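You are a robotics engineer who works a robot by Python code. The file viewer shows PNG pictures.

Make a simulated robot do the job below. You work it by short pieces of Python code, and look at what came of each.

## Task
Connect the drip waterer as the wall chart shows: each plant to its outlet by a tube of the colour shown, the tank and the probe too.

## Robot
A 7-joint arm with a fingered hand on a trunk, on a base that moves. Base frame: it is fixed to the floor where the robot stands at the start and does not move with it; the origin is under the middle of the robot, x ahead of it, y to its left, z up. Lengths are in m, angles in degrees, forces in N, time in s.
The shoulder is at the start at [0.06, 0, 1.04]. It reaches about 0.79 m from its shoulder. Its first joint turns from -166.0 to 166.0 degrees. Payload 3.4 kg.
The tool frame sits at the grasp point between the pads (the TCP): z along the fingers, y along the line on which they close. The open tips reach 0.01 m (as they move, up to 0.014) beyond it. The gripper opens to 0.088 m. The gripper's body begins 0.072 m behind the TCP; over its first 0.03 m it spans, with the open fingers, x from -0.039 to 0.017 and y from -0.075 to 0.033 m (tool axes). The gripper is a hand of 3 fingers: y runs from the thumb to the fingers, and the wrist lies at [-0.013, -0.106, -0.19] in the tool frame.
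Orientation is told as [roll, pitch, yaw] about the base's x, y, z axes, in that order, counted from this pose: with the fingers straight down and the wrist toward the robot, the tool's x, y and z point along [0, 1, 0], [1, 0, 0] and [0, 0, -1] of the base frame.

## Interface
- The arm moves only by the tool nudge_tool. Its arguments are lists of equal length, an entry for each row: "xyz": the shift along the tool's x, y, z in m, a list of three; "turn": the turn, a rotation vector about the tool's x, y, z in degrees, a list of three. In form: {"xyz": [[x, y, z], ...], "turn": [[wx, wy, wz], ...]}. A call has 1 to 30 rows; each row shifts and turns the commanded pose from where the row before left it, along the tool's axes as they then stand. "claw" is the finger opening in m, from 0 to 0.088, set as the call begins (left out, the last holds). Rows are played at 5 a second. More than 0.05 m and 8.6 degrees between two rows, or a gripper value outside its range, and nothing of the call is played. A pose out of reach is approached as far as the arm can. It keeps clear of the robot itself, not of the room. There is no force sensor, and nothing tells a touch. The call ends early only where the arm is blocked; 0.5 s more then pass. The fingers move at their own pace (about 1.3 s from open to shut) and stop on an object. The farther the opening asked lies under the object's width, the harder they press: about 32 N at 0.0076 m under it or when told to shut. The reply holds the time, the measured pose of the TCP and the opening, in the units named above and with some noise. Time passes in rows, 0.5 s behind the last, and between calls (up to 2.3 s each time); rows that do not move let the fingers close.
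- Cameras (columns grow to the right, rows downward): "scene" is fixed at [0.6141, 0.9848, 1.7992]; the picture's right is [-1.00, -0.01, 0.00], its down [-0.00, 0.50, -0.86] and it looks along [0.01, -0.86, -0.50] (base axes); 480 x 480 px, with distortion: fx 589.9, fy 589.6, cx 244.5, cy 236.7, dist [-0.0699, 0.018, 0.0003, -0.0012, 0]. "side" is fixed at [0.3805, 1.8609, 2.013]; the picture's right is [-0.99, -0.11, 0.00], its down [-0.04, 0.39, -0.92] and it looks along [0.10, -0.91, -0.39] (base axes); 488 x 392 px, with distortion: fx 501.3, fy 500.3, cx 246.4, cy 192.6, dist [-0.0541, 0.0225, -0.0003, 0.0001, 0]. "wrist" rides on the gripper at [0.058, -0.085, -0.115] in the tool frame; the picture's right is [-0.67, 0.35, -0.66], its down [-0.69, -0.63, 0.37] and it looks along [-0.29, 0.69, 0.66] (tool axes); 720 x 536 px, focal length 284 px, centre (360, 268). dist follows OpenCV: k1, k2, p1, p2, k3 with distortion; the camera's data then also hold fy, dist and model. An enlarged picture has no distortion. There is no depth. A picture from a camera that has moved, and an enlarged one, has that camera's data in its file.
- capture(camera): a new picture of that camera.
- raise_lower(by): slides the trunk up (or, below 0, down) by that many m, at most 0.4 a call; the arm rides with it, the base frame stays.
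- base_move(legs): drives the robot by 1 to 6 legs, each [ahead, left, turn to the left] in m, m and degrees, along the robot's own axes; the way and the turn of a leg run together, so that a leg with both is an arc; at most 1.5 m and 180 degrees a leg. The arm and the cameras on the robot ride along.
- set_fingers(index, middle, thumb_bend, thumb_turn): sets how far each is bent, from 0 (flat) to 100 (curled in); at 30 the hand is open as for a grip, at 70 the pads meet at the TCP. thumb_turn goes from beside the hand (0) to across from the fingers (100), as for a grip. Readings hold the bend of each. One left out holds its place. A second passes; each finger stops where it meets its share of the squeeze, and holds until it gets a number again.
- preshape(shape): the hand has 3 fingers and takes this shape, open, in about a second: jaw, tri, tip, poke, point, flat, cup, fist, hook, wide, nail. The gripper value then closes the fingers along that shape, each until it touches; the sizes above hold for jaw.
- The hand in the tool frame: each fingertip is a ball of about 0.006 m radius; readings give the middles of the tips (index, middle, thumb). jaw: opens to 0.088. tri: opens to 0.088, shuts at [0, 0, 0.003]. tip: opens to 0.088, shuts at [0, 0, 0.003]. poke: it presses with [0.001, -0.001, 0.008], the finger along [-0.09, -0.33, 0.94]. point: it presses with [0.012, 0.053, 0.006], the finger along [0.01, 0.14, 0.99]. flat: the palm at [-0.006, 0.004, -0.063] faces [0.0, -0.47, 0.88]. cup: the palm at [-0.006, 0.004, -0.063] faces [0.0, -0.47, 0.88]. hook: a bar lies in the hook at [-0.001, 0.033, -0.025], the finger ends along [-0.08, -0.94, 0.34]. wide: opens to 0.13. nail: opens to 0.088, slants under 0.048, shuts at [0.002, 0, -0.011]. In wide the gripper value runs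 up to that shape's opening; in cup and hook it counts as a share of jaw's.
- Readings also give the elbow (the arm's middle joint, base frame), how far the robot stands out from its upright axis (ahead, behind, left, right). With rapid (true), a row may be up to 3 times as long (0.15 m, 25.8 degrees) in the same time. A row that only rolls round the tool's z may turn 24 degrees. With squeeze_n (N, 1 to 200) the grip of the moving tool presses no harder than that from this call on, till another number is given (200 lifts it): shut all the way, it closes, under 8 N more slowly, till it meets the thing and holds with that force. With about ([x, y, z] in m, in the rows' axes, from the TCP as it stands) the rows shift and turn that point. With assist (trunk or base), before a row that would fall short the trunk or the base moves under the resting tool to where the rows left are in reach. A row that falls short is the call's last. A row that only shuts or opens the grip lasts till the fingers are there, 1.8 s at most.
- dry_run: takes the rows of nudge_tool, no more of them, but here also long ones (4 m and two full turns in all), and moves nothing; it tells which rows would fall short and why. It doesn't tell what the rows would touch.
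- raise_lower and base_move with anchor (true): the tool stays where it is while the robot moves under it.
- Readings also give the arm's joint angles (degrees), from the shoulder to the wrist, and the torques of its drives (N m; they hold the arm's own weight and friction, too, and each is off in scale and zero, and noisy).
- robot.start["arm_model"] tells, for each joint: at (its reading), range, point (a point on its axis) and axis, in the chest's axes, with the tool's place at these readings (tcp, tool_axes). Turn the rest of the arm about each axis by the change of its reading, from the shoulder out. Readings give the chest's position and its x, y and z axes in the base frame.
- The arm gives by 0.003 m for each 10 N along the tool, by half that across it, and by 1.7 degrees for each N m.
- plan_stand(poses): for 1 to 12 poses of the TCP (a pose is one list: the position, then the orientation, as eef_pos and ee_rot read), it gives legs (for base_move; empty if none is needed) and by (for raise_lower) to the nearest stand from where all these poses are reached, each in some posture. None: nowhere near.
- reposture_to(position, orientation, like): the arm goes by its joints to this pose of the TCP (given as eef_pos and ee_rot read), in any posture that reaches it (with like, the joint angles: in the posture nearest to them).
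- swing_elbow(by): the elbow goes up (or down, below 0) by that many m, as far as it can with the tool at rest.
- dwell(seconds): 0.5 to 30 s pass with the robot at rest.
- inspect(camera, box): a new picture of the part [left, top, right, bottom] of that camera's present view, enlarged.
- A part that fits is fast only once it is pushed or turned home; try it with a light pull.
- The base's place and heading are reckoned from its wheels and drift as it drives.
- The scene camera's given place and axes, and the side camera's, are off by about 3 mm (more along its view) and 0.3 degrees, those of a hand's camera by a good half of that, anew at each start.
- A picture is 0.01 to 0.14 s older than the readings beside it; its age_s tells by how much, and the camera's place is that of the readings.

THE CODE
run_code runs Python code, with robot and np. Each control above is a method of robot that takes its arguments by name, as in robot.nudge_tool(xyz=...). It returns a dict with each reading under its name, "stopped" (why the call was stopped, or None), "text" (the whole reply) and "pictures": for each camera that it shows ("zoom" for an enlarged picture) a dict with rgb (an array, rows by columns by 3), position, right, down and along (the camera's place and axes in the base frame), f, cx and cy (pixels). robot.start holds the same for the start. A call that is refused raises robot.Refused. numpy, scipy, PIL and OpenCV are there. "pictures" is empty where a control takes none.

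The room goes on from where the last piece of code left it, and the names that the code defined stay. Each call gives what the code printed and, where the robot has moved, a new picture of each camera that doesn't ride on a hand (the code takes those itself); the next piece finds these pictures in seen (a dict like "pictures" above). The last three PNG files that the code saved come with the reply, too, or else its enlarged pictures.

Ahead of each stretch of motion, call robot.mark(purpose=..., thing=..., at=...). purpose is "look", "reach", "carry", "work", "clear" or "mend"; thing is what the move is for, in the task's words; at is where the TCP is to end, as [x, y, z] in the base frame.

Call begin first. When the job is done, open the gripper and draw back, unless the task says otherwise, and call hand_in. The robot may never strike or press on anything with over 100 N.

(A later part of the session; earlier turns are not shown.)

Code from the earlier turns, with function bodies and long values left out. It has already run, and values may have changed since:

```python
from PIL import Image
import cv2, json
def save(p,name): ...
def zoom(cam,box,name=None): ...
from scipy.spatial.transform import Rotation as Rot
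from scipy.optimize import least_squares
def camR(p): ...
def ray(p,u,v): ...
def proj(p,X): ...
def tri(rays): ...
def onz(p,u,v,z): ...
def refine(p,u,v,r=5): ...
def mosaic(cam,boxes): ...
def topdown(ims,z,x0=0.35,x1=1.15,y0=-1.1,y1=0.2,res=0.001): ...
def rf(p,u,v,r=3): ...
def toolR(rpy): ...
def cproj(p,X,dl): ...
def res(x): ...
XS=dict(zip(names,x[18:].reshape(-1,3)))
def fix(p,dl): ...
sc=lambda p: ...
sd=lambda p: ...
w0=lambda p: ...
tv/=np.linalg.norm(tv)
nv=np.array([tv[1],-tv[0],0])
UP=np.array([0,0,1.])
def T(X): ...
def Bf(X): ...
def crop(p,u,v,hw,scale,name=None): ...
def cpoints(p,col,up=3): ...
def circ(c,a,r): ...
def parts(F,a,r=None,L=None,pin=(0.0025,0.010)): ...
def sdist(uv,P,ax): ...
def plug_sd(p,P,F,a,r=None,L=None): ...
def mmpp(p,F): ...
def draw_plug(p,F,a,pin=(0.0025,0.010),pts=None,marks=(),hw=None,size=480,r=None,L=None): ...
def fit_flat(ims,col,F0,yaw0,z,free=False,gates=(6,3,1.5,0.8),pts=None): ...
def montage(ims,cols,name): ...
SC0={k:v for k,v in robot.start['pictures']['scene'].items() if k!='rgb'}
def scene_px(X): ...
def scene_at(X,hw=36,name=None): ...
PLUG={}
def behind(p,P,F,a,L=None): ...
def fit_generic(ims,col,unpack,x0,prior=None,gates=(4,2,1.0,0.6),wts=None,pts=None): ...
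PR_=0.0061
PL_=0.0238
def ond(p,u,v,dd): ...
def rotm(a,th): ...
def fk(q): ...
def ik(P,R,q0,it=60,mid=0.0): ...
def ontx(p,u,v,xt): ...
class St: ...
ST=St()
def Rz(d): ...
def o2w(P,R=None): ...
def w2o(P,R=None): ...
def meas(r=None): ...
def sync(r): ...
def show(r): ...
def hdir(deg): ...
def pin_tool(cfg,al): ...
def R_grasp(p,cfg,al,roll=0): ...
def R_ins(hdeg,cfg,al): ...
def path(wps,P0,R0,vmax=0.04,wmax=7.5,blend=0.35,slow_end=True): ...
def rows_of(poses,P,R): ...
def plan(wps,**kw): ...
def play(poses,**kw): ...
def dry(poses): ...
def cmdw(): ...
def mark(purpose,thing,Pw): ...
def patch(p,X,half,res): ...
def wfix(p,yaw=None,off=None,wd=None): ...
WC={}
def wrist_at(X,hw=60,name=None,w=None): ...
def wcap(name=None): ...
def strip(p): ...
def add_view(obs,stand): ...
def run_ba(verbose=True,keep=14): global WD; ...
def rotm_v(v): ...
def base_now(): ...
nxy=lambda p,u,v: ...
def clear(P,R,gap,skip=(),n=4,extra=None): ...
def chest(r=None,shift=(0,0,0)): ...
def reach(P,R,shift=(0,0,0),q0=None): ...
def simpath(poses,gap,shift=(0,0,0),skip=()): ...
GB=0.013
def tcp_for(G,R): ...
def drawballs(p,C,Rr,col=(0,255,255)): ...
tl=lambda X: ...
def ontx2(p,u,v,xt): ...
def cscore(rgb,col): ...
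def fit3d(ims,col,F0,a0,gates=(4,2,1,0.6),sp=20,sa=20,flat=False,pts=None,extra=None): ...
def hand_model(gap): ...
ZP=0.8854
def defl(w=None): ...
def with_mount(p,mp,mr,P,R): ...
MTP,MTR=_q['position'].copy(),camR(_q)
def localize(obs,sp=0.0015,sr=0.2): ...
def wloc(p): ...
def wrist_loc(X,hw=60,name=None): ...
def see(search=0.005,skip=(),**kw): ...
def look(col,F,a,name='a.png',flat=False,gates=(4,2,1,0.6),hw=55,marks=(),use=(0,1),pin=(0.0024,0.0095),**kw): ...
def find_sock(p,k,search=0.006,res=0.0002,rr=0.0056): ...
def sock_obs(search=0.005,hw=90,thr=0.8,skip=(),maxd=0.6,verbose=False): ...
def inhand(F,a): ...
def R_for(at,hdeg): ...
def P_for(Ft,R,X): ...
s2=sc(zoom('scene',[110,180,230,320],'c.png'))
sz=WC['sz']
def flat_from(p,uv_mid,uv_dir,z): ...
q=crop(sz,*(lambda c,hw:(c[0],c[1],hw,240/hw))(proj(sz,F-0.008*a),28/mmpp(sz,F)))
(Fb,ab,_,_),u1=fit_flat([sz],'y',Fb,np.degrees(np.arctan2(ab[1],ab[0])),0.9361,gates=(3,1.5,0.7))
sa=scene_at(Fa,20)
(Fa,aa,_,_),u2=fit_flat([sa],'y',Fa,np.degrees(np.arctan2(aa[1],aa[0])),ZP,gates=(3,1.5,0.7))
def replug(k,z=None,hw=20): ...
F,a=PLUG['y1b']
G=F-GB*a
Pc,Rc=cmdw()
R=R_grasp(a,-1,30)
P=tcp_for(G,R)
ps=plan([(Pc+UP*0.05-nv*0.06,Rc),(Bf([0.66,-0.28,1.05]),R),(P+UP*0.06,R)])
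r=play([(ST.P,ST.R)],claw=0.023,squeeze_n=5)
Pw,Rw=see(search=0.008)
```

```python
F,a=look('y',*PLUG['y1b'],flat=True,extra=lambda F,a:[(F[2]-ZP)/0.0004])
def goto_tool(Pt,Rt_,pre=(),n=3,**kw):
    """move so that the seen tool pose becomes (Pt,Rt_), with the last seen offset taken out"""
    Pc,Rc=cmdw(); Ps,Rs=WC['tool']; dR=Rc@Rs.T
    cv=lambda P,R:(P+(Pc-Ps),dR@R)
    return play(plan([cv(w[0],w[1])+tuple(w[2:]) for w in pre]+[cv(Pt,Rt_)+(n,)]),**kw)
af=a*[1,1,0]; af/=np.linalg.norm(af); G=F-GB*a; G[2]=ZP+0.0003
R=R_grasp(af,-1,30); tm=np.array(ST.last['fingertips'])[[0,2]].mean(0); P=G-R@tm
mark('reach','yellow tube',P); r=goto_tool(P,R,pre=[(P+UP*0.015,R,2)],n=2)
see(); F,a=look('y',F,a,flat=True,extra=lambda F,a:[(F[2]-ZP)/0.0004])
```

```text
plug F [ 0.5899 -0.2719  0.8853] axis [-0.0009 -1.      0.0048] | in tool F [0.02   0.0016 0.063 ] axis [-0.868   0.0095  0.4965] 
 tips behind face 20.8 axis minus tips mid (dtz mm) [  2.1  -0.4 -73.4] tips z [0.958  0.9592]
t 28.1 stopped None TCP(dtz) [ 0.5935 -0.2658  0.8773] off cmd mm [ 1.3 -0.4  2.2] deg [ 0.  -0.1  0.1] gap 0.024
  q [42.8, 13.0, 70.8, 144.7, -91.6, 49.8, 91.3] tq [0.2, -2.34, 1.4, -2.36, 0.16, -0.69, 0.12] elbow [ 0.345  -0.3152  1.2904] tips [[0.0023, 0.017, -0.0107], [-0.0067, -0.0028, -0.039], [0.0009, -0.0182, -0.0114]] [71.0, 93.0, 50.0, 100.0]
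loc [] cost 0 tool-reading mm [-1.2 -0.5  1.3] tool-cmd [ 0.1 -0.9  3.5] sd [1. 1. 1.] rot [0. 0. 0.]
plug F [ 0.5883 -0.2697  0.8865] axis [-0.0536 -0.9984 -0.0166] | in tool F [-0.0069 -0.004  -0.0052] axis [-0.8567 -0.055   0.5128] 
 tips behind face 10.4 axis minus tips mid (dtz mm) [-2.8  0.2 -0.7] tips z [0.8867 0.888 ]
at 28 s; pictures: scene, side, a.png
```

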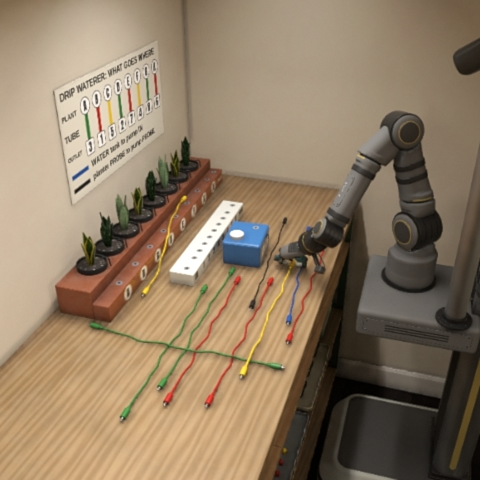

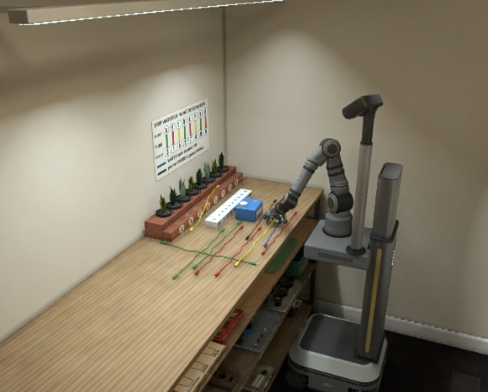

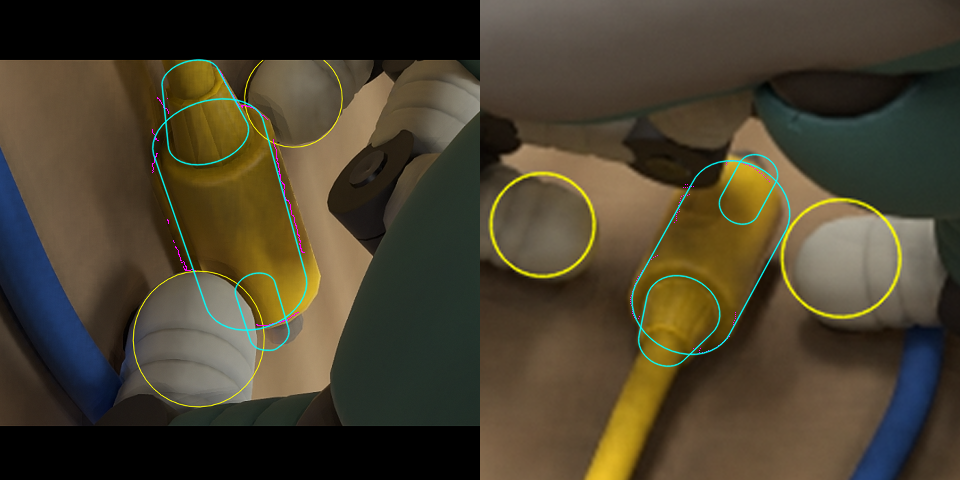

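```python
r=play([(ST.P,ST.R)],claw=0.0,squeeze_n=5)
wcap(); z1=wrist_at(F-0.01*a,55)
Pc,Rc=cmdw(); mark('carry','yellow tube to outlet 5',XS['5']+UP*0.013)
r=play(plan([(Pc+UP*0.03,Rc,4)]))
wcap(); z2=wrist_at(F-0.01*a+UP*0.03,55); s2=scene_at(F-0.01*a+UP*0.03,20)
montage([z1['rgb'],z2['rgb']],2,'a.png'); save(s2,'b.png')
```

```text
t 29.0 stopped None TCP(dtz) [ 0.5939 -0.2656  0.8776] off cmd mm [ 1.8 -0.2  2.5] deg [-0.1 -0.2  0.2] gap 0.014
  q [42.9, 12.9, 70.9, 144.6, -91.6, 49.7, 91.3] tq [0.33, -1.52, 1.13, -1.84, 0.31, -0.64, 0.06] elbow [ 0.3405 -0.3146  1.2912] tips [[0.0019, 0.0107, -0.011], [-0.0067, -0.0028, -0.039], [0.0012, -0.0144, -0.0125]] [73.0, 93.0, 50.0, 100.0]
t 30.9 stopped None TCP(dtz) [ 0.5928 -0.2637  0.9064] off cmd mm [0.7 1.7 1.3] deg [-0.   0.1  0.1] gap 0.0075
  q [47.4, -7.0, 73.5, 144.2, -71.7, 34.3, 77.5] tq [-0.04, -1.42, -0.17, -5.66, -0.17, 0.31, 0.03] elbow [ 0.2783 -0.2541  1.3026] tips [[0.0036, 0.0094, -0.0097], [-0.0065, -0.0031, -0.0452], [0.0024, -0.0128, -0.011]] [74.0, 97.0, 50.0, 100.0]
at 31 s; pictures: scene, side, a.png, b.png
```

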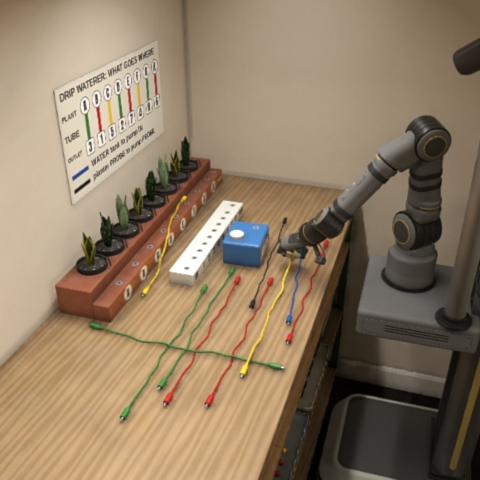

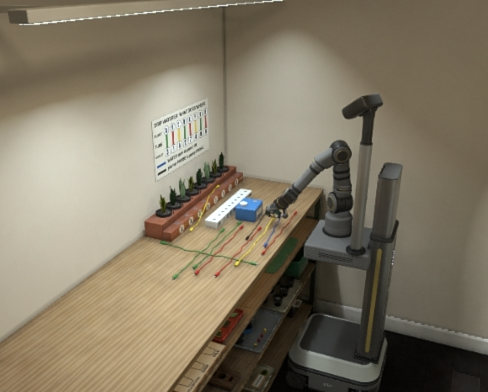

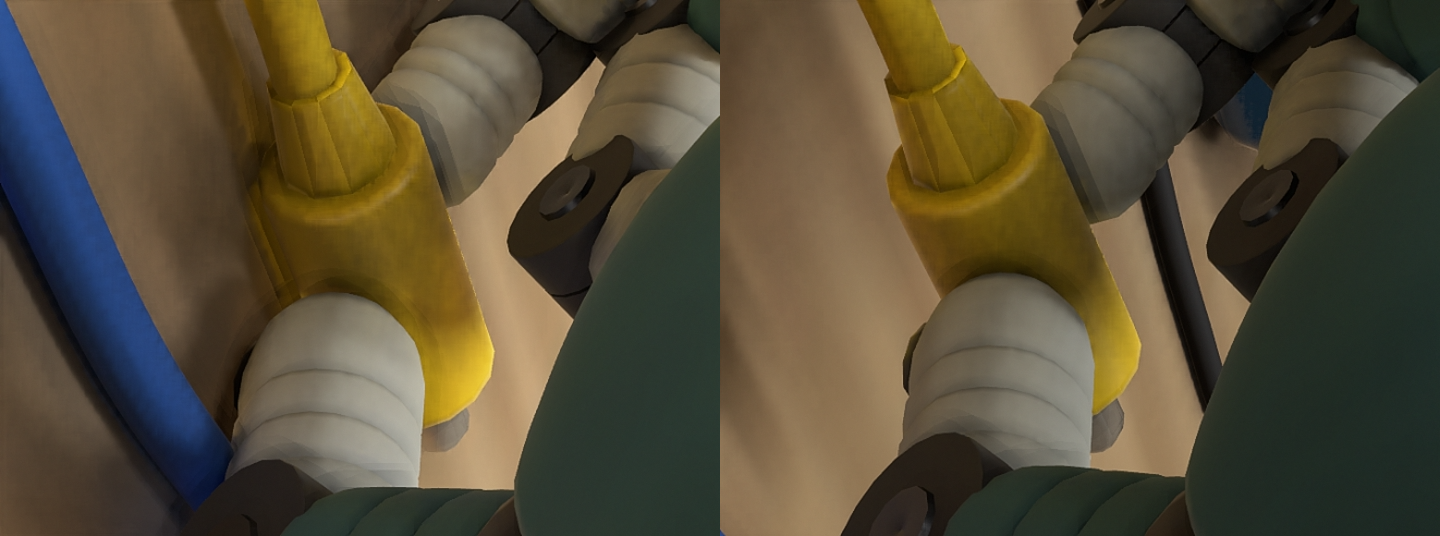

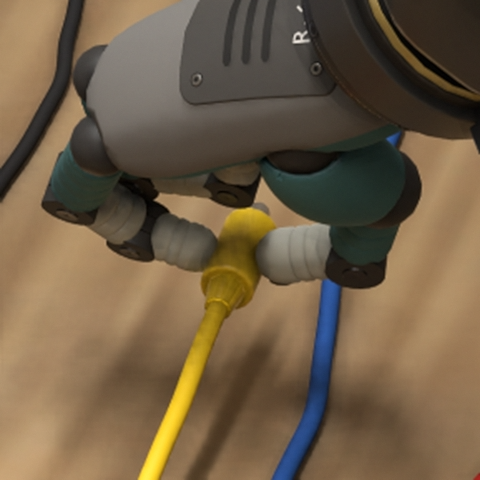

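```python
def tool_img(hw=55,c=np.array([0,0,-0.008])):
    wcap(); w=dict(WC['w']); w['position']=MTP; w['right'],w['down'],w['along']=MTR; u,v=proj(w,c); hh=hw*536/720
    z=dict(zoom('wrist',[int(u-hw),int(v-hh),int(u+hw),int(v+hh)])); z['position']=MTP; z['right'],z['down'],z['along']=MTR; return z
def fit_hand(z,col,Ft,at,gates=(4,2,1,0.5),tie=True):
    tp=np.array(ST.last['fingertips'])[[0,2]]
    def dd(F,a): return np.linalg.norm(np.cross(tp-F,a),axis=1)-[0.006,0.0068]-PR_
    ex=(lambda F,a:[(dd(F,a)[0]-dd(F,a)[1])/0.0005]) if tie else None
    F,a,used=fit3d([z],col,Ft,at,gates=gates,extra=ex)
    mid=tp[0]+(tp[1]-tp[0])*0.485; s=(F-mid)@a; e=np.cross(a,[0,1,0.]); e/=np.linalg.norm(e); e*=np.sign(e[2])
    print('in hand F',F,'a',a,'alpha',round(np.degrees(np.arctan2(a[2],abs(a[0]))),1),'behind',round(s*1000,1),'outward',round((F-s*a-mid)@e*1000,2),'give',np.round(dd(F,a)*1000,2),'tipdist',round(np.linalg.norm(tp[0]-tp[1])*1000,1))
    q=dict(z); q['rgb']=drawballs(z,tp,[.006,.0068],(255,255,0))
    return F,a,draw_plug(q,F,a,pts=used[0],hw=24/mmpp(z,F),pin=(0.0024,0.0095))
at=pin_tool(-1,30); Ft=np.array([0.003,-0.0015,-0.010])+0.012*at
z=tool_img(); Ft,at,i1=fit_hand(z,'y',Ft,at)
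r=robot.dwell(seconds=2); ST.last=r; show(r)
z=tool_img(); Ft,at,i2=fit_hand(z,'y',Ft,at)
montage([i1,i2],2,'a.png')
```

```text
in hand F [-0.0086 -0.0021 -0.0012] a [-0.9108 -0.0344  0.4114] alpha 24.3 behind 14.4 outward 3.49 give [-0.78 -0.91] tipdist 22.3
t 32.9 stopped None TCP(dtz) [ 0.5928 -0.264   0.9065] off cmd mm [0.7 1.5 1.4] deg [-0.   0.1  0.1] gap 0.0076
  q [47.3, -7.0, 73.4, 144.2, -71.6, 34.3, 77.5] tq [0.15, -1.22, 0.09, -5.14, -0.22, 0.43, 0.07] elbow [ 0.2783 -0.2541  1.3026] tips [[0.0036, 0.0094, -0.0097], [-0.0065, -0.0031, -0.0452], [0.0024, -0.0128, -0.011]] [74.0, 97.0, 50.0, 100.0]
in hand F [-0.0086 -0.0021 -0.0012] a [-0.9109 -0.0349  0.4112] alpha 24.3 behind 14.4 outward 3.5 give [-0.78 -0.9 ] tipdist 22.3
at 33 s; pictures: scene, side, a.png
```

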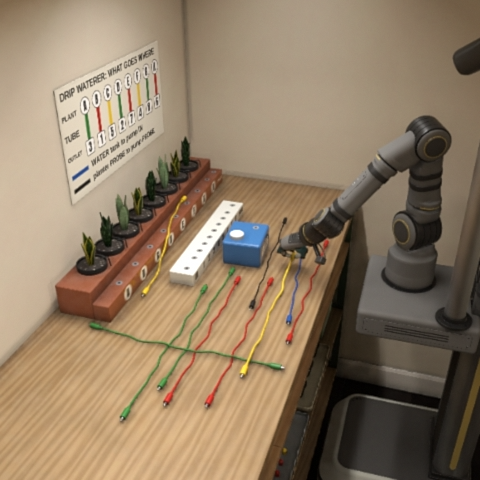

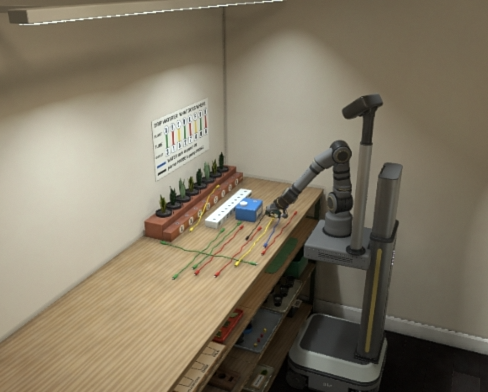

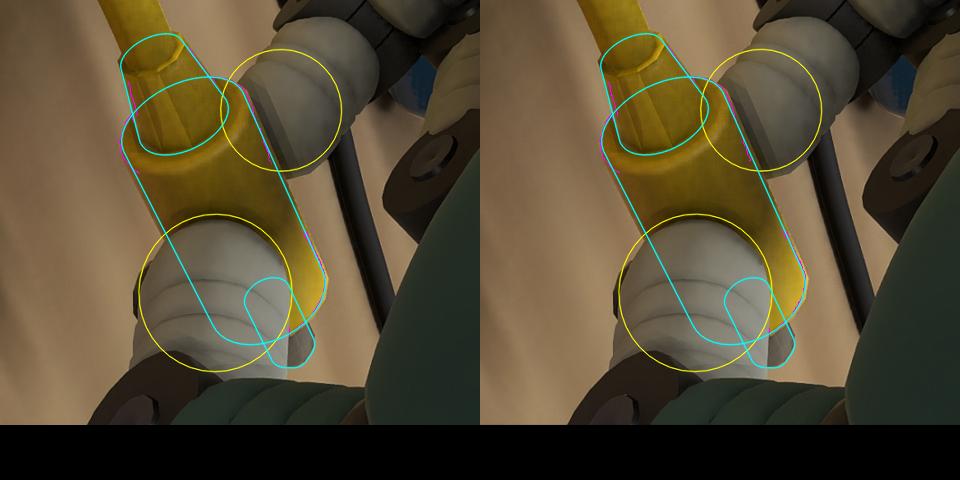

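```python
lib9=r'''
from scipy.ndimage import map_coordinates as mapc
def cpoints(p,col,up=2):
    """edge points of the colour, set onto the steepest colour change, with outward normals"""
    s=cscore(p['rgb'],col); su=cv2.resize(s,None,fx=up,fy=up,interpolation=cv2.INTER_LINEAR); m=(su>0).astype(np.uint8)
    cs,_=cv2.findContours(m,cv2.RETR_EXTERNAL,cv2.CHAIN_APPROX_NONE); h,w=m.shape; out=[]
    img=cv2.GaussianBlur(np.asarray(p['rgb']).astype(np.float32),(0,0),0.8)
    for c in cs:
        c=c[:,0,:].astype(float)
        if len(c)<60: continue
        k=7; tg=np.roll(c,-k,0)-np.roll(c,k,0); tg/=np.linalg.norm(tg,axis=1)[:,None]+1e-9; n=np.c_[-tg[:,1],tg[:,0]]
        ok=(c[:,0]>8)&(c[:,1]>8)&(c[:,0]<w-9)&(c[:,1]<h-9); P=((c+0.5)/up-0.5)[ok][::up*2]; n=n[ok][::up*2]
        if len(P)==0: continue
        sg=np.sign(mapc(s,(P-2*n).T[::-1],order=1)-mapc(s,(P+2*n).T[::-1],order=1)); n=n*(1 if sg.mean()>=0 else -1)
        ts=np.arange(-3,3.01,0.5); Q=P[:,None]+ts[None,:,None]*n[:,None]
        v=np.stack([mapc(img[...,i],[Q[...,1],Q[...,0]],order=1) for i in range(3)],-1); g=np.linalg.norm(np.diff(v,axis=1),axis=2)**3+1e-6
        t=(g*(ts[1:]+ts[:-1])/2).sum(1)/g.sum(1); out.append(np.c_[P+t[:,None]*n,n])
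    return np.vstack(out) if out else np.zeros((0,4))
_an2=np.linspace(0,2*np.pi,48,endpoint=False)
def parts(F,a,r=None,L=None,pin=(0.0024,0.0095)):
    r=r or PR_; L=L or PL_; ch=0.0007
    return [np.vstack([circ(F,a,r-ch),circ(F-ch*a*0.3,a,r-ch*0.3),circ(F-ch*a,a,r),circ(F-(L-ch)*a,a,r),circ(F-(L-ch*0.3)*a,a,r-ch*0.3),circ(F-L*a,a,r-ch)]),np.vstack([circ(F-L*a,a,CONE[0]),circ(F-(L+CONE[2])*a,a,CONE[1])]),
            np.vstack([circ(F,a,pin[0]),circ(F+(pin[1]-0.0015)*a,a,pin[0]),circ(F+pin[1]*a,a,pin[0]*0.5)])]
CONE=(0.0044,0.003,0.008)
def sdist(uv,P,ax):
    h=cv2.convexHull(uv.astype(np.float32),returnPoints=False)[:,0]; V=uv[h]; E=np.roll(V,-1,0)-V; N=np.c_[E[:,1],-E[:,0]]; N/=np.linalg.norm(N,axis=1)[:,None]+1e-12
    N*=np.sign(((V-V.mean(0))*N).sum(1))[:,None]; D=P@N.T-(V*N).sum(1); i=D.argmax(1); return D[np.arange(len(P)),i],N[i]
def plug_sd(p,P,F,a,r=None,L=None,normals=False):
    ps=parts(F,a,r,L); d1,n1=sdist(proj(p,ps[0]),P[:,:2],None); d2,n2=sdist(proj(p,ps[1]),P[:,:2],None)
    if normals: return np.minimum(d1,d2),np.where((d1<d2)[:,None],n1,n2)
    return np.minimum(d1,d2)
def fit_generic(ims,col,unpack,x0,prior=None,gates=(4,2,1.0,0.6),wts=None,pts=None):
    Ps=pts or [cpoints(p,col) for p in ims]; x=np.array(x0,float); used=[]; so=None
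    Ps=[P[~p['hide'](P[:,:2])] if 'hide' in p and len(P) else P for p,P in zip(ims,Ps)]
    for g in gates:
        F,a,r,L=unpack(x); used=[]
        for p,P in zip(ims,Ps):
            if len(P)==0: used.append(P); continue
            s,n=plug_sd(p,P,F,a,r,L,True); s=s*mmpp(p,F); U=P[(np.abs(s)<g)&~behind(p,P[:,:2],F,a,L)&((n*P[:,2:]).sum(1)>(0.75 if g>1.5 else 0.88))]
            used.append(U[::max(1,len(U)//200)])
        def f(x):
            F,a,r,L=unpack(x); o=[]
            for i,(p,P) in enumerate(zip(ims,used)):
                if len(P)==0: continue
                s=plug_sd(p,P,F,a,r,L)*mmpp(p,F); c=g/3
                o.append(np.sign(s)*c*np.sqrt(np.log1p((s/c)**2))/(0.05+0.4*mmpp(p,F))*np.sqrt(25/max(len(P),25)))
            if prior: o.append(prior(x))
            return np.concatenate(o)
        def jac(x): return np.array([(f(x+e*0.03)-f(x-e*0.03))/0.06 for e in np.eye(len(x))]).T
        if len(f(x))>=len(x): so=least_squares(f,x,jac=jac,method='lm',max_nfev=25); x=so.x
    WC['so']=so
    return x,[u[:,:2] for u in used],so
'''
exec(lib9)
tp=np.array(ST.last['fingertips'])[[0,2]]
def un(x):
    a=at0+np.radians(x[3]*3)*np.array([0,1,0])+np.radians(x[4]*3)*np.cross(at0,[0,1,0]); a/=np.linalg.norm(a)
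    return F0+x[:3]/1000,a,None,None
at0=pin_tool(-1,30); ims=[]
for rr in(0.006,0.00625,0.0065):
    PR_=rr; F0=np.array([0.003,-0.0015,-0.010])+0.012*at0
    Ft,at,i1=fit_hand(z,'y',F0,at0,gates=(3,2,1,0.5,0.3),tie=False); ims.append(i1); so=WC['so']; print(rr,so.cost,np.sqrt(np.diag(np.linalg.inv(so.jac.T@so.jac))))
montage(ims,3,'a.png')
```

```text
in hand F [-0.0104 -0.001  -0.    ] a [-0.9356 -0.118   0.3327] alpha 19.6 behind 16.0 outward 5.2 give [-2.49  2.02] tipdist 22.3
0.006 15.877712842590917 [0.3766 0.6069 0.7381 0.5551 0.4872]
in hand F [-0.0073 -0.0041 -0.0037] a [-0.9121 -0.0434  0.4077] alpha 24.1 behind 12.3 outward 1.81 give [ 0.75 -3.47] tipdist 22.3
0.00625 6.9276631192702025 [0.3013 0.4724 0.5784 0.3058 0.2671]
in hand F [-0.0092 -0.0022 -0.0008] a [-0.9224 -0.0978  0.3736] alpha 22.0 behind 14.9 outward 4.24 give [-1.84 -0.32] tipdist 22.3
0.0065 10.131466885361966 [0.2941 0.459  0.5613 0.3709 0.3113]
at 33 s; pictures: a.png
```

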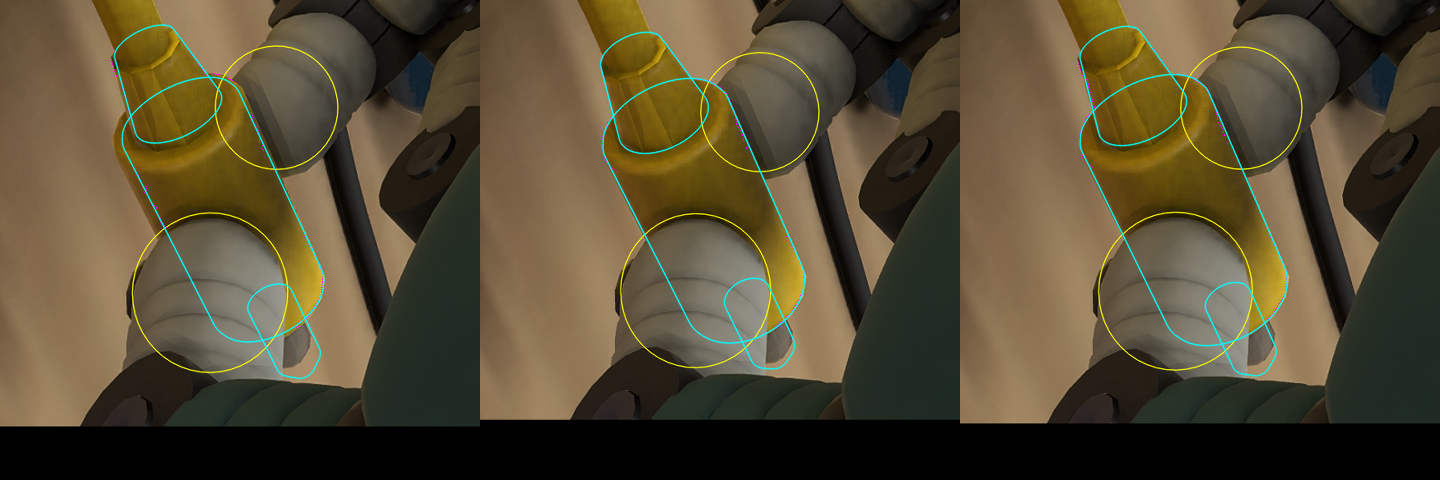

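```python
im=np.asarray(z['rgb']); 
for uv in[(215,230),(230,200),(260,140),(330,130),(400,370),(190,240),(150,150),(420,150),(330,380)]: print(uv,im[uv[1]-2:uv[1]+3,uv[0]-2:uv[0]+3].mean((0,1)))
def cscore(rgb,col):
    a=cv2.GaussianBlur(np.asarray(rgb).astype(np.float32),(0,0),1.0); R,G,B=a[...,0],a[...,1],a[...,2]; s=R+G+B+8
    if col=='g': return np.minimum((G-R)/s-0.02,(G-B)/s-0.085)
    if col=='r': return (R-G)/s-0.30
    if col=='y': return np.minimum((G-B)/(G+B+3)-0.47,(G-0.54*R)/s)
    if col=='b': return np.minimum((B-R)/s-0.08,(B-G)/s-0.06)
    if col=='k': return np.minimum((85-np.maximum(R,G))/300,(16-(R-B))/100)
P=cpoints(z,'y'); o=np.ascontiguousarray(im).copy()
for p_ in P: cv2.circle(o,(int(round(p_[0])),int(round(p_[1]))),1,(255,0,255),-1)
Image.fromarray(o).save('a.png')
```

```text
(215, 230) [108.48  75.2   23.08]
(230, 200) [85.12 61.84 17.8 ]
(260, 140) [114.04  89.08  14.4 ]
(330, 130) [117.28  86.44  13.8 ]
(400, 370) [152.12 133.76  67.56]
(190, 240) [130.96 105.28  75.72]
(150, 150) [120.96  95.76  68.4 ]
(420, 150) [90.92 86.12 72.6 ]
(330, 380) [132.32 128.   113.64]
at 33 s; pictures: a.png
```

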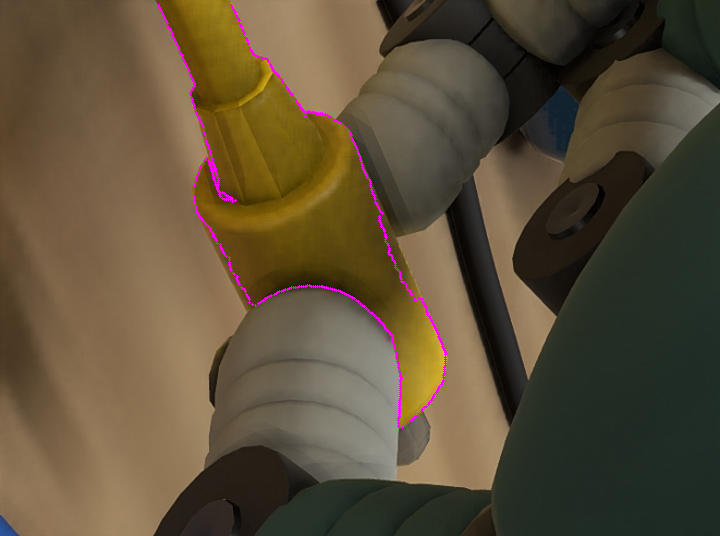

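```python
lib10=r'''
def basis(a):
    e1=np.cross(a,[0.31,0.52,0.795]); e1/=np.linalg.norm(e1); return e1,np.cross(a,e1)
def outline(p,F,a,step=0.45,pin=None):
    """3D points on the model's outline as this camera sees it, with 2D outward normals and part numbers"""
    ps=parts(F,a,pin=pin or (0.0024,0.0095)); uvs=[proj(p,q) for q in ps]; mm=mmpp(p,F); X=[];N=[];K=[]
    for k in range(3 if pin else 2):
        h=cv2.convexHull(uvs[k].astype(np.float32),returnPoints=False)[:,0]; V=uvs[k][h]; V3=ps[k][h]; E=np.roll(V,-1,0)-V; Ln=np.linalg.norm(E,axis=1); cs=np.r_[0,np.cumsum(Ln)]
        s=np.arange(0,cs[-1],step/mm); i=np.searchsorted(cs,s,'right')-1; f=((s-cs[i])/Ln[i])[:,None]
        x=V3[i]*(1-f)+np.roll(V3,-1,0)[i]*f; n=np.c_[E[i,1],-E[i,0]]/Ln[i,None]; u=proj(p,x); n*=np.sign(((u-V.mean(0))*n).sum(1))[:,None]
        ok=np.ones(len(x),bool)
        for j in range(3):
            if j!=k: ok&=sdist(uvs[j] if j<2 else proj(p,parts(F,a)[2]),u,None)[0]*mm>(0.3 if j<2 else 0.0)
        tube=proj(p,np.vstack([circ(F-(PL_+CONE[2])*a,a,0.0028),circ(F-(PL_+0.03)*a,a,0.003)])); ok&=sdist(tube,u,None)[0]>0
        if k==1: ok&=((F-x)@a<PL_+CONE[2]-0.0006)
        X.append(x[ok]);N.append(n[ok]);K.append(np.full(ok.sum(),k))
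    return np.vstack(X),np.vstack(N),np.concatenate(K)
def hidden(p,X,balls):
    if balls is None: return np.zeros(len(X),bool)
    C,Rr=balls; o=np.array(p['position']); D=X-o; L=np.linalg.norm(D,axis=1); D/=L[:,None]; t=D@(C-o).T
    d2=((C-o)**2).sum(1)[None]-t**2; return ((d2<(Rr+0.0005)**2)&(t-np.sqrt(np.clip(Rr**2-d2,0,None))<L[:,None]+0.0005)).any(1)
def edges(p,col,F,a,gate,balls=None,pin=None):
    if '_img' not in p:
        p['_img']=cv2.GaussianBlur(np.asarray(p['rgb']).astype(np.float32),(0,0),1.0)
    if p.get('_col')!=col: p['_s']=cscore(p['rgb'],col); p['_col']=col
    X,N,K=outline(p,F,a,pin=pin); mm=mmpp(p,F); U=proj(p,X); h,w=p['rgb'].shape[:2]; g=gate/mm; mi=max(2.5,0.9/mm); mo=max(2.5,0.5/mm)
    ok=~hidden(p,X,balls)&(U[:,0]>3)&(U[:,1]>3)&(U[:,0]<w-4)&(U[:,1]<h-4); X,N,K,U=X[ok],N[ok],K[ok],U[ok]
    if len(X)==0: return X,N,U,np.zeros(0)
    ts=np.arange(-g-1,g+1.01,0.5); smp=lambda im,t:mapc(im,[(U[:,None,1]+t[None]*N[:,None,1]),(U[:,None,0]+t[None]*N[:,None,0])],order=1,mode='nearest')
    G=np.sqrt(sum((smp(p['_img'][...,i],ts+1)-smp(p['_img'][...,i],ts-1))**2 for i in range(3)))/np.sqrt(sum(smp(p['_img'][...,i],ts)**2 for i in range(3))+900)
    si=np.maximum(smp(p['_s'],ts-mi),smp(p['_s'],ts-1.8*mi)); so=smp(p['_s'],ts+mo)
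    val=np.where((K==2)[:,None],True,(si>0)&(so<0))
    pk=np.zeros_like(G,bool); pk[:,1:-1]=(G[:,1:-1]>=G[:,:-2])&(G[:,1:-1]>G[:,2:])
    S=G*val*pk*np.exp(-0.5*(ts/g)**2)[None]; j=S.argmax(1); i=np.arange(len(j)); ok=S[i,j]>0.025; j=np.clip(j,1,len(ts)-2)
    t=ts[j]+0.25*(G[i,j-1]-G[i,j+1])/np.minimum(G[i,j-1]-2*G[i,j]+G[i,j+1],-1e-6)
    return X[ok],N[ok],(U+t[:,None]*N)[ok],np.clip(G[i,j]/0.12,0.3,1)[ok]
def track(ims,col,F0,a0,gates=(4,3,2,1.2,0.8,0.5,0.5),sp=10,sa=15,extra=None,balls=None,pin=None):
    F,a=np.array(F0,float),np.array(a0,float); M0=F-0.012*a
    for g in gates:
        ed=[edges(p,col,F,a,g,balls,pin) for p in ims]; e1,e2=basis(a); M=F-0.012*a
        def ap(x):
            Rm=rotm_v(np.radians(x[3]*3)*e1+np.radians(x[4]*3)*e2); return Rm,M+x[:3]/1000
        def f(x):
            Rm,Mn=ap(x); an=Rm@a; o=[(Mn-M0)*1000/sp,np.degrees(np.cross(a0,an))/sa]
            for p,(X,N,U,W) in zip(ims,ed):
                if len(X)==0: continue
                mm=mmpp(p,F); s=((proj(p,(X-M)@Rm.T+Mn)-U)*N).sum(1)*mm; c=g/3
                o.append(np.sign(s)*c*np.sqrt(np.log1p((s/c)**2))/(0.2+0.5*mm)*W)
            if extra: o.append(np.atleast_1d(extra(Mn+0.012*an,an)))
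            return np.concatenate(o)
        so=least_squares(f,np.zeros(5),jac=lambda x:np.array([(f(x+e*0.01)-f(x-e*0.01))/0.02 for e in np.eye(5)]).T,method='lm',max_nfev=20)
        Rm,Mn=ap(so.x); a=Rm@a; F=Mn+0.012*a
    WC['so']=so; WC['sd']=np.sqrt(np.diag(np.linalg.inv(so.jac.T@so.jac)))*[1,1,1,3,3]; WC['ne']=[len(e[0]) for e in ed]
    return F,a,[e[2] for e in ed]
def finger_balls():
    tp=np.array(ST.last['fingertips']); d0=np.array([0,0.96,-0.28]); d2=np.array([0,-0.97,-0.24]); u=np.array([0,0.005,0.01,0.015])[:,None]
    return np.vstack([tp[0]+u*d0,tp[2]+u*d2]),np.r_[[0.006]*4,[0.0068]*4]
def tie_fn(tp,give=None):
    def dd(F,a): return np.linalg.norm(np.cross(tp-F,a),axis=1)-[0.006,0.0068]-PR_
    return dd,lambda F,a:[(dd(F,a)[0]-dd(F,a)[1])/0.0005]
def hand_report(F,a):
    tp=np.array(ST.last['fingertips'])[[0,2]]; dd,_=tie_fn(tp)
    mid=tp[0]+(tp[1]-tp[0])*0.485; s=(F-mid)@a; e=np.cross(a,[0,1,0.]); e/=np.linalg.norm(e); e*=np.sign(e[2])
    print('in hand F',F,'a',a,'alpha',round(np.degrees(np.arctan2(a[2],abs(a[0]))),1),'behind',round(s*1000,1),'outward',round((F-s*a-mid)@e*1000,2),'give',np.round(dd(F,a)*1000,2),'tipdist',round(np.linalg.norm(tp[0]-tp[1])*1000,1),'sd',np.round(WC['sd'],2),WC['ne'])
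def fit_hand(z,col,Ft,at,tie=True,**kw):
    tp=np.array(ST.last['fingertips'])[[0,2]]
    F,a,used=track([z],col,Ft,at,extra=tie_fn(tp)[1] if tie else None,balls=finger_balls(),**kw); hand_report(F,a)
    q=dict(z); q['rgb']=drawballs(z,tp,[.006,.0068],(255,255,0))
    return F,a,draw_plug(q,F,a,pts=used[0],hw=24/mmpp(z,F),pin=(0.0024,0.0095))
'''
exec(lib10); ims=[]
for rr in(0.006,0.00625,0.0065):
    PR_=rr; F0=np.array([0.003,-0.0015,-0.010])+0.012*at0
    Ft,at,i1=fit_hand(z,'y',F0,at0,tie=False); ims.append(i1); print(rr,WC['so'].cost)
montage(ims,3,'a.png')
```

```text
in hand F [-0.0044 -0.0074 -0.0083] a [-0.8851  0.0344  0.4641] alpha 27.7 behind 7.2 outward -1.66 give [ 5.2  -7.56] tipdist 22.3 sd [0.27 0.41 0.5  0.95 0.37] [101]
0.006 5.51165147888733
in hand F [-0.0065 -0.0051 -0.005 ] a [-0.9015 -0.0159  0.4324] alpha 25.6 behind 11.0 outward 0.73 give [ 2.02 -4.98] tipdist 22.3 sd [0.26 0.4  0.49 1.03 0.39] [107]
0.00625 2.71246713913122
in hand F [-0.0086 -0.0029 -0.0018] a [-0.918  -0.0747  0.3895] alpha 23.0 behind 14.1 outward 3.3 give [-0.99 -1.68] tipdist 22.3 sd [0.25 0.39 0.47 1.19 0.44] [111]
0.0065 2.5848559405832217
at 33 s; pictures: a.png
```

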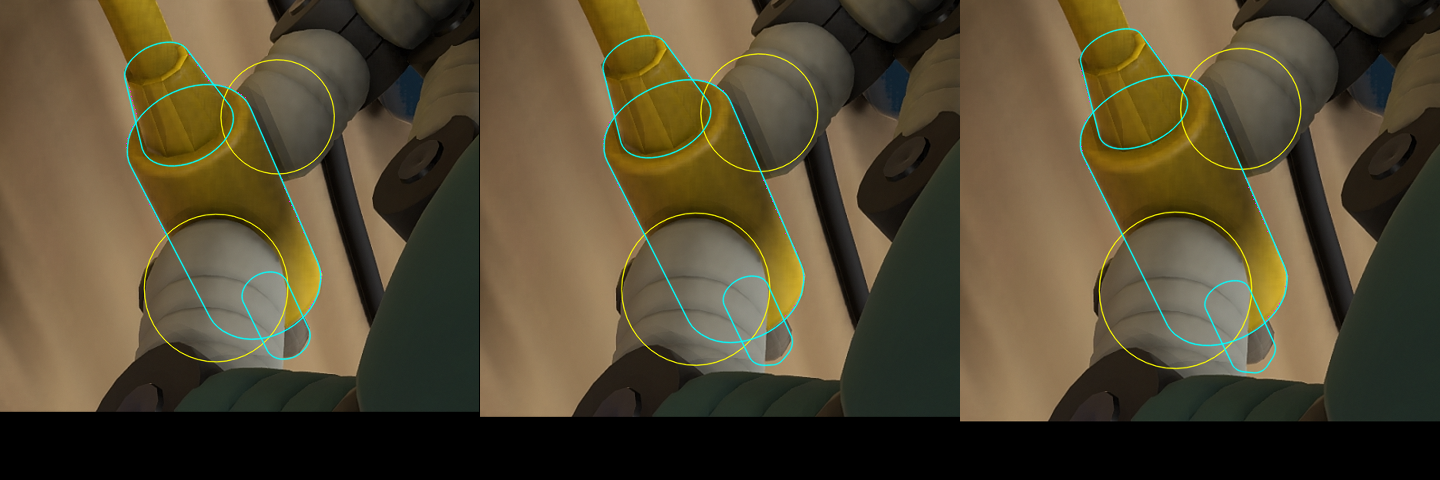

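```python
PR_=0.0065
def hand_model(gap):
    s=np.clip((gap-0.0236)/0.0236,-0.6,1.0); V=lambda *a:np.array(a,float); sh=V(0,gap/2-0.0118,0)
    it=V(0.0028,0.017,-0.0105)+sh; idp=V(0.004,0.030,-0.0135)+sh; ip=V(0.006,0.041,-0.031)+0.6*sh; im=V(0.009,0.0255,-0.064)
    tt=V(0.0015,-0.0182,-0.0112)-sh; ti=V(0.0015,-0.036,-0.0145)-sh; tm=V(0.001,-0.043,-0.042)-0.5*sh; tb=V(0,-0.02,-0.064)
    caps=[('itip',it,it,0.006),('index',it*0.5+idp*0.5,idp,0.0065),('index',idp,ip,0.007),('index',ip,im,0.0075),('ttip',tt,tt,0.0068),('thumb',tt*0.5+ti*0.5,ti,0.0075),('thumb',ti,tm,0.008),('thumb',tm*0.6+tb*0.4,tb,0.012),
     ('mid',V(-0.007,-0.003,-0.044),V(-0.008,0.002,-0.030),0.0065),('mid',V(-0.008,0.002,-0.030),V(-0.012,0.024,-0.025),0.007),('mid',V(-0.012,0.024,-0.025),V(-0.016,0.024,-0.064),0.0075),
     ('palm',V(0.003,0.012,-0.075),V(0,-0.035,-0.10),0.016),('palm',V(-0.018,0.012,-0.075),V(-0.023,-0.035,-0.10),0.016),
     ('flange',V(-0.013,-0.056,-0.124),V(-0.013,-0.08,-0.155),0.037),('wrist',V(-0.013,-0.106,-0.19),V(-0.013,-0.106,-0.19),0.048),('cam',V(0.062,-0.095,-0.123),V(0.062,-0.095,-0.123),0.021),('cam',V(0.062,-0.095,-0.123),V(0.01,-0.07,-0.125),0.01)]
    C=[];Rr=[];N=[]
    for n,a,b,r in caps:
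        for u in (np.linspace(0,1,5) if np.linalg.norm(a-b)>0 else [0]): C.append(a+(b-a)*u);Rr.append(r);N.append(n)
    return np.array(C),np.array(Rr),N
for h in(80,90,100,110):
    Ri=R_for(at,h); P=P_for(Ft,Ri,XS['5']); print(h,clear(P,Ri,0.012,n=6),reach(P,Ri))
Pc,Rc=cmdw(); Ri=R_for(at,92); Ph_=P_for(Ft,Ri,XS['5']+UP*0.025)
def slerp(R0,R1,s): return (Rot.from_rotvec(s*Rot.from_matrix(R1@R0.T).as_rotvec())*Rot.from_matrix(R0)).as_matrix()
ps=plan([(Pc+UP*0.075+0.015*nv,slerp(Rc,Ri,0.15)),(Bf([0.76,-0.32,1.015]),slerp(Rc,Ri,0.7)),(Ph_+UP*0.025,Ri),(Ph_,Ri,1.5)])
print(simpath(ps,0.012)); print(dry(ps))
Image.fromarray(np.zeros((8,8,3),np.uint8)).save('a.png')
```

```text
80 [('mid-pump', 0.3), ('thumb-pump', 4.1), ('palm-pump', 4.9), ('ttip-pump', 5.3), ('itip-pump', 8.8), ('index-pump', 9.9)] (np.float64(0.485), [49, 62, 40, 79, -116, -41, 126], 0.0)
90 [('mid-pump', 0.3), ('thumb-pump', 4.1), ('palm-pump', 4.9), ('ttip-pump', 5.3), ('flange-pump', 7.4), ('itip-pump', 8.8)] (np.float64(0.52), [59, 105, 101, 65, -41, 50, -1], 0.0)
100 [('mid-pump', 0.3), ('flange-pump', 2.5), ('thumb-pump', 4.1), ('palm-pump', 4.9), ('ttip-pump', 5.3), ('itip-pump', 8.8)] (np.float64(0.556), [48, 100, 97, 44, -27, 66, -13], 0.0001)
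110 [('mid-pump', 0.3), ('flange-pump', 2.5), ('thumb-pump', 4.1), ('palm-pump', 4.9), ('ttip-pump', 5.3), ('itip-pump', 8.8)] (np.float64(0.591), [33, 94, 80, 18, -7, 84, -24], 0.0137)
(16, [('thumb-tank', 21.2), ('mid-pump', 25.3), ('thumb-pump', 29.1), ('index-tank', 29.2), ('flange-pump', 29.5)], [19, 60, -9, 62, 90, 75, -47], 0.0001)
every row is in reach
at 33 s; pictures: scene, side, a.png
```

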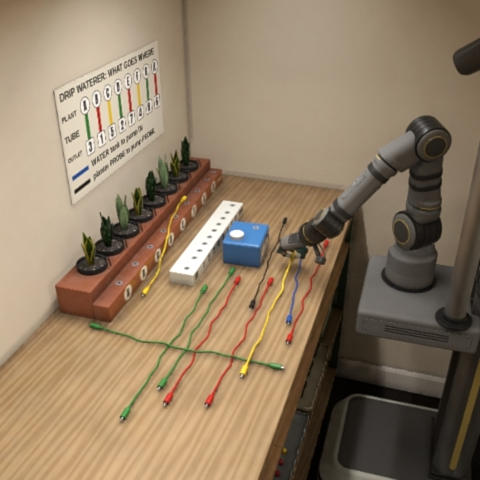

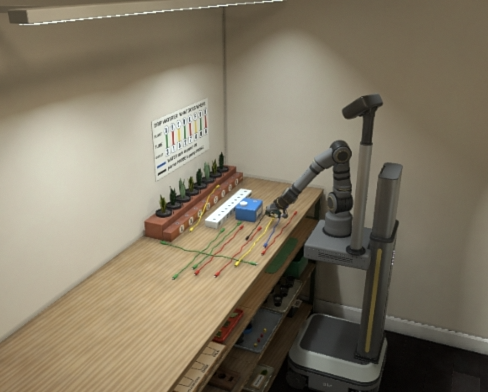

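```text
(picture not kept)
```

```python
def look2(col,Ft,at,k=None,name='a.png',tie=True,pin=None,hw=55,gates=(4,3,2,1.2,0.8,0.5,0.5),use=(0,1),**kw):
    Pw,Rw=WC['tool']; F,a=Pw+Rw@Ft,Rw@at
    c=F-0.004*a if k is None else (F+XS[k])/2-0.004*a
    wz=wrist_loc(F-0.008*a,hw); sz=scene_at(c,20); WC['wz'],WC['sz']=wz,sz
    tp=Pw+np.array(ST.last['fingertips'])[[0,2]]@Rw.T; C,Rr=finger_balls()
    F,a,used=track([(wz,sz)[i] for i in use],col,F,a,gates=gates,extra=(lambda F,a:[tie_fn(tp)[1](F,a)[0]*0.5]) if tie else None,balls=(Pw+C@Rw.T,Rr),pin=pin,**kw); us=dict(zip(use,used))
    ims=[]
    for i,p in enumerate((wz,sz)):
        q=dict(p); q['rgb']=drawballs(p,tp,[.006,.0068],(255,255,0)); ims.append(draw_plug(q,F,a,pts=us.get(i),hw=(26 if i==0 else 34)/mmpp(p,F),marks=[XS[k]] if k else (),pin=pin or (0.0024,0.0095)))
    montage(ims,2,name); Ft,at=inhand(F,a); hand_report(Ft,at)
    if k: print('  pin tip - socket mm',np.round(T(F+0.0095*a-XS[k])*1000,2),'face - socket',np.round(T(F-XS[k])*1000,2),'tilt deg',np.round(np.degrees(T(a)[:2]),1))
    else: print('  F',T(F),'a',T(a))
    return Ft,at
mark('carry','yellow tube to outlet 5',P_for(Ft,Ri,XS['5'])); r=play(ps)
see(); Ft,at=look2('y',Ft,at,'5'); wcap('b.png'); _=scene_at(XS['5']+UP*0.04-0.02*tv,36,'c.png')
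```

```text
t 37.3 stopped None TCP(dtz) [ 0.8475 -0.3169  0.9534] off cmd mm [0.3 0.3 1.1] deg [-0.1  0.1 -0. ] gap 0.0
  q [21.4, 59.6, -4.3, 62.3, 86.3, 73.0, -46.9] tq [0.44, -12.68, 0.72, -6.11, 0.44, 0.58, -0.04] elbow [ 0.4964 -0.3807  1.1462] tips [[0.0027, 0.0027, -0.0097], [-0.0068, -0.0015, -0.0478], [0.0019, -0.0057, -0.0118]] [76.0, 100.0, 54.0, 100.0]
loc ['4', '3', '2', 'F', '1', 'D', 'IN', 'C', 'B', 'A'] cost 2.4 tool-reading mm [ 0.2 -0.4 -1.3] tool-cmd [ 0.5 -0.2 -0.2] sd [0.1  0.14 0.12] rot [-0.03  0.09 -0.02]
in hand F [-0.0086 -0.003  -0.0019] a [-0.918  -0.0747  0.3895] alpha 23.0 behind 13.6 outward 3.91 give [-7.03 -7.03] tipdist 8.7 sd [ 0.81 10.   10.   15.   14.99] [0, 0]
  pin tip - socket mm [ 0.36 -0.16 15.32] face - socket [ 0.4  -0.17 24.82] tilt deg [-0.2  0. ]
at 37 s; pictures: scene, side, a.png, b.png, c.png
```

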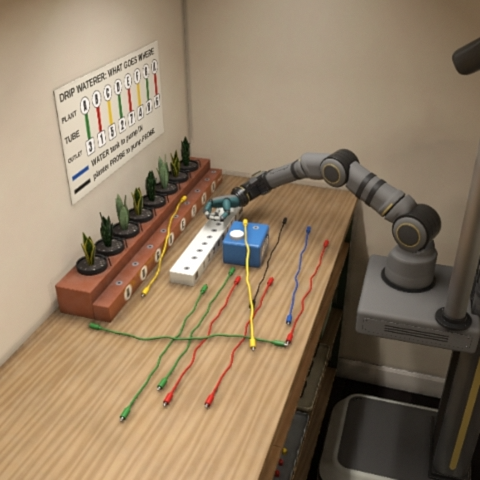

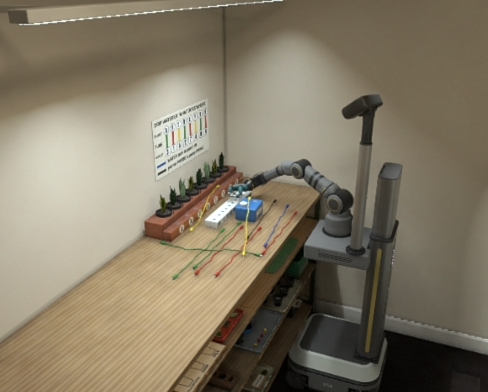

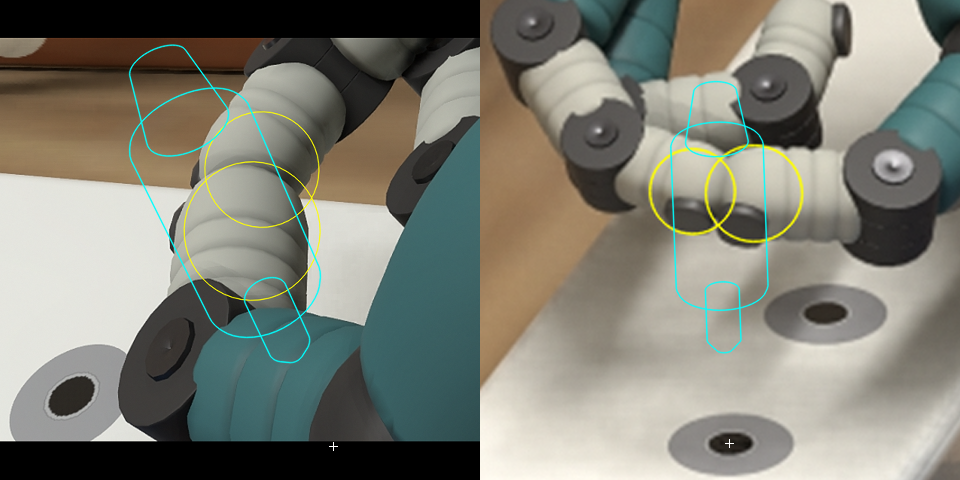

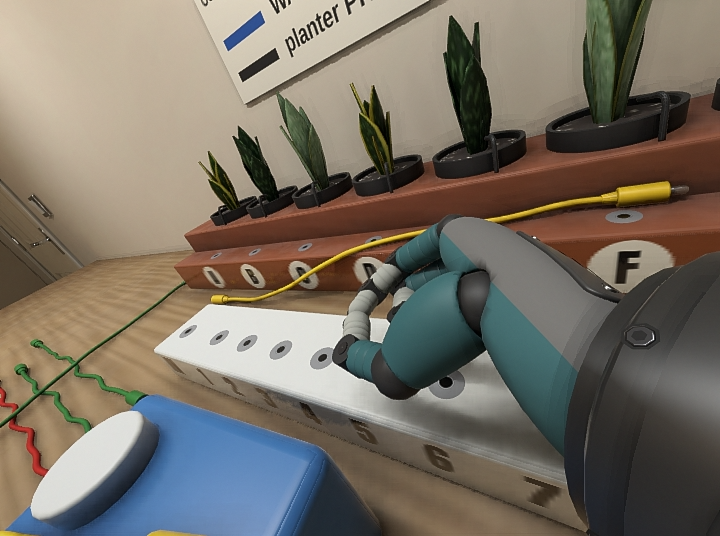

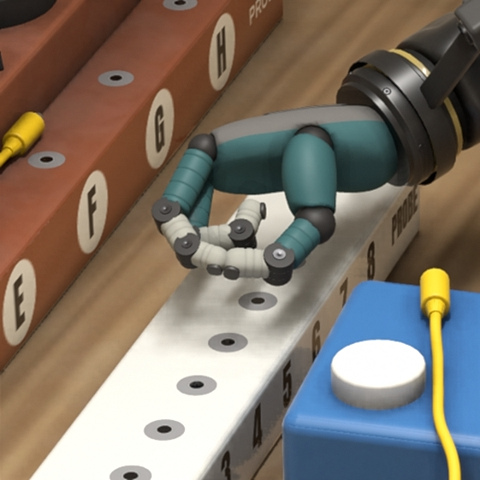

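```python
k1=sc(zoom('scene',[210,200,290,280],'a.png'))
k2=sc(zoom('scene',[200,270,310,380],'b.png'))
k3=sd(zoom('side',[225,185,305,275],'c.png'))
```

```text
at 37 s; pictures: a.png, b.png, c.png
```

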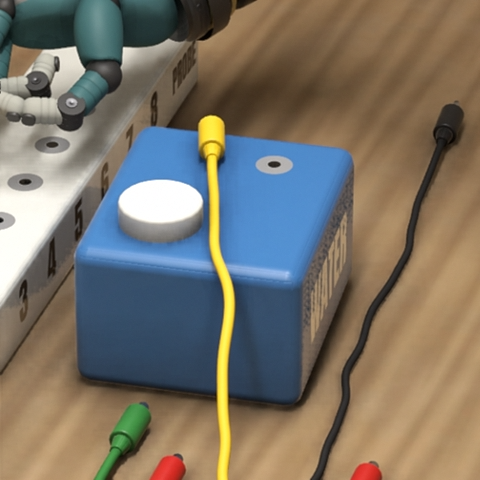

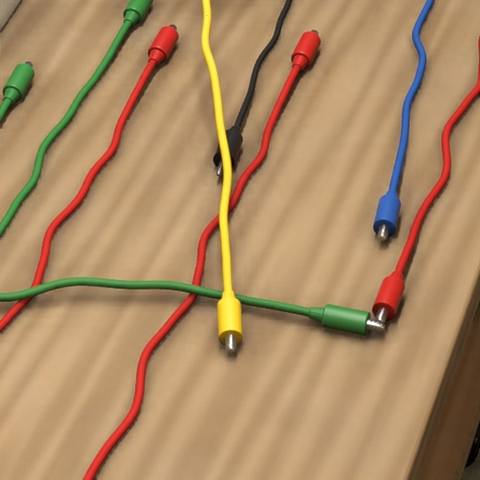

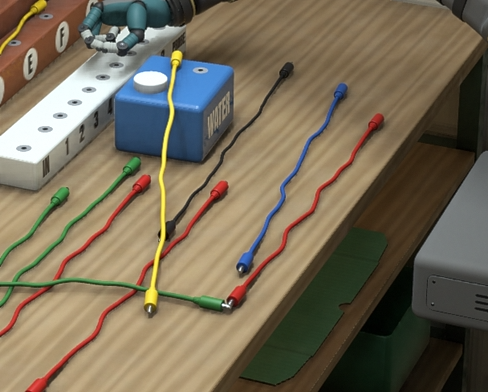

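```python
def flat_track(p,col,F,a,z,gates=(5,3,2,1.2,0.8,0.6),sz=0.0001,sa=0.01,**kw):
    return track([p],col,F,a,gates=gates,sp=20,sa=30,extra=lambda F,a:[((F-0.012*a)[2]-z)/sz,a[2]/sa],**kw)
def replug(k,z=None,hw=20,g=None,**kw):
    F,a=g or PLUG[k]; z=z or ZP; p=scene_at(F-0.012*a,hw)
    F,a,u=flat_track(p,k[0],F,a,z,**kw); PLUG[k]=(F,a)
    print(k,T(F),'yaw',round(np.degrees(np.arctan2(T(a)[1],T(a)[0])),1),'pitch',round(np.degrees(np.arcsin(a[2])),1),WC['ne'],round(WC['so'].cost,1))
    return draw_plug(p,F,a,pts=u[0],size=320,pin=(0.0024,0.0095))
ims=[replug('y1b',0.9615,g=flat_from(k1,(211,135),(211,118),0.9615)),replug('y1a',g=flat_from(k2,(230,318),(231,350),ZP)),replug('g3a',g=flat_from(k2,(345,319),(385,326),ZP)),replug('r3a'),replug('g3b'),replug('g1a')]
montage(ims,3,'a.png')
print('tank top',[T(onz(k1,u,v,0.955)) for u,v in[(146,127),(353,150)]])
w=wloc(WC['w']); print('tank corner',T(onz(w,325,452,0.955)),T(onz(w,143,397,0.955)))
```

```text
y1b [ 0.7505 -0.332   0.9615] yaw -72.6 pitch -0.2 [100] 3.1
y1a [0.5977 0.1132 0.8853] yaw 107.8 pitch -0.3 [107] 12.5
g3a [0.5299 0.0823 0.8854] yaw 179.1 pitch 0.1 [160] 13.3
r3a [0.5242 0.0701 0.8854] yaw 89.5 pitch -0.2 [119] 7.7
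g3b [0.9996 0.1503 0.8854] yaw -5.2 pitch 0.2 [144] 9.9
g1a [0.7894 0.3954 0.8854] yaw 90.5 pitch -0.1 [142] 7.3
tank top [array([ 0.7843, -0.3329,  0.955 ]), array([ 0.6804, -0.3395,  0.955 ])]
tank corner [ 0.7866 -0.3417  0.955 ] [ 0.7774 -0.2183  0.955 ]
at 37 s; pictures: a.png
```

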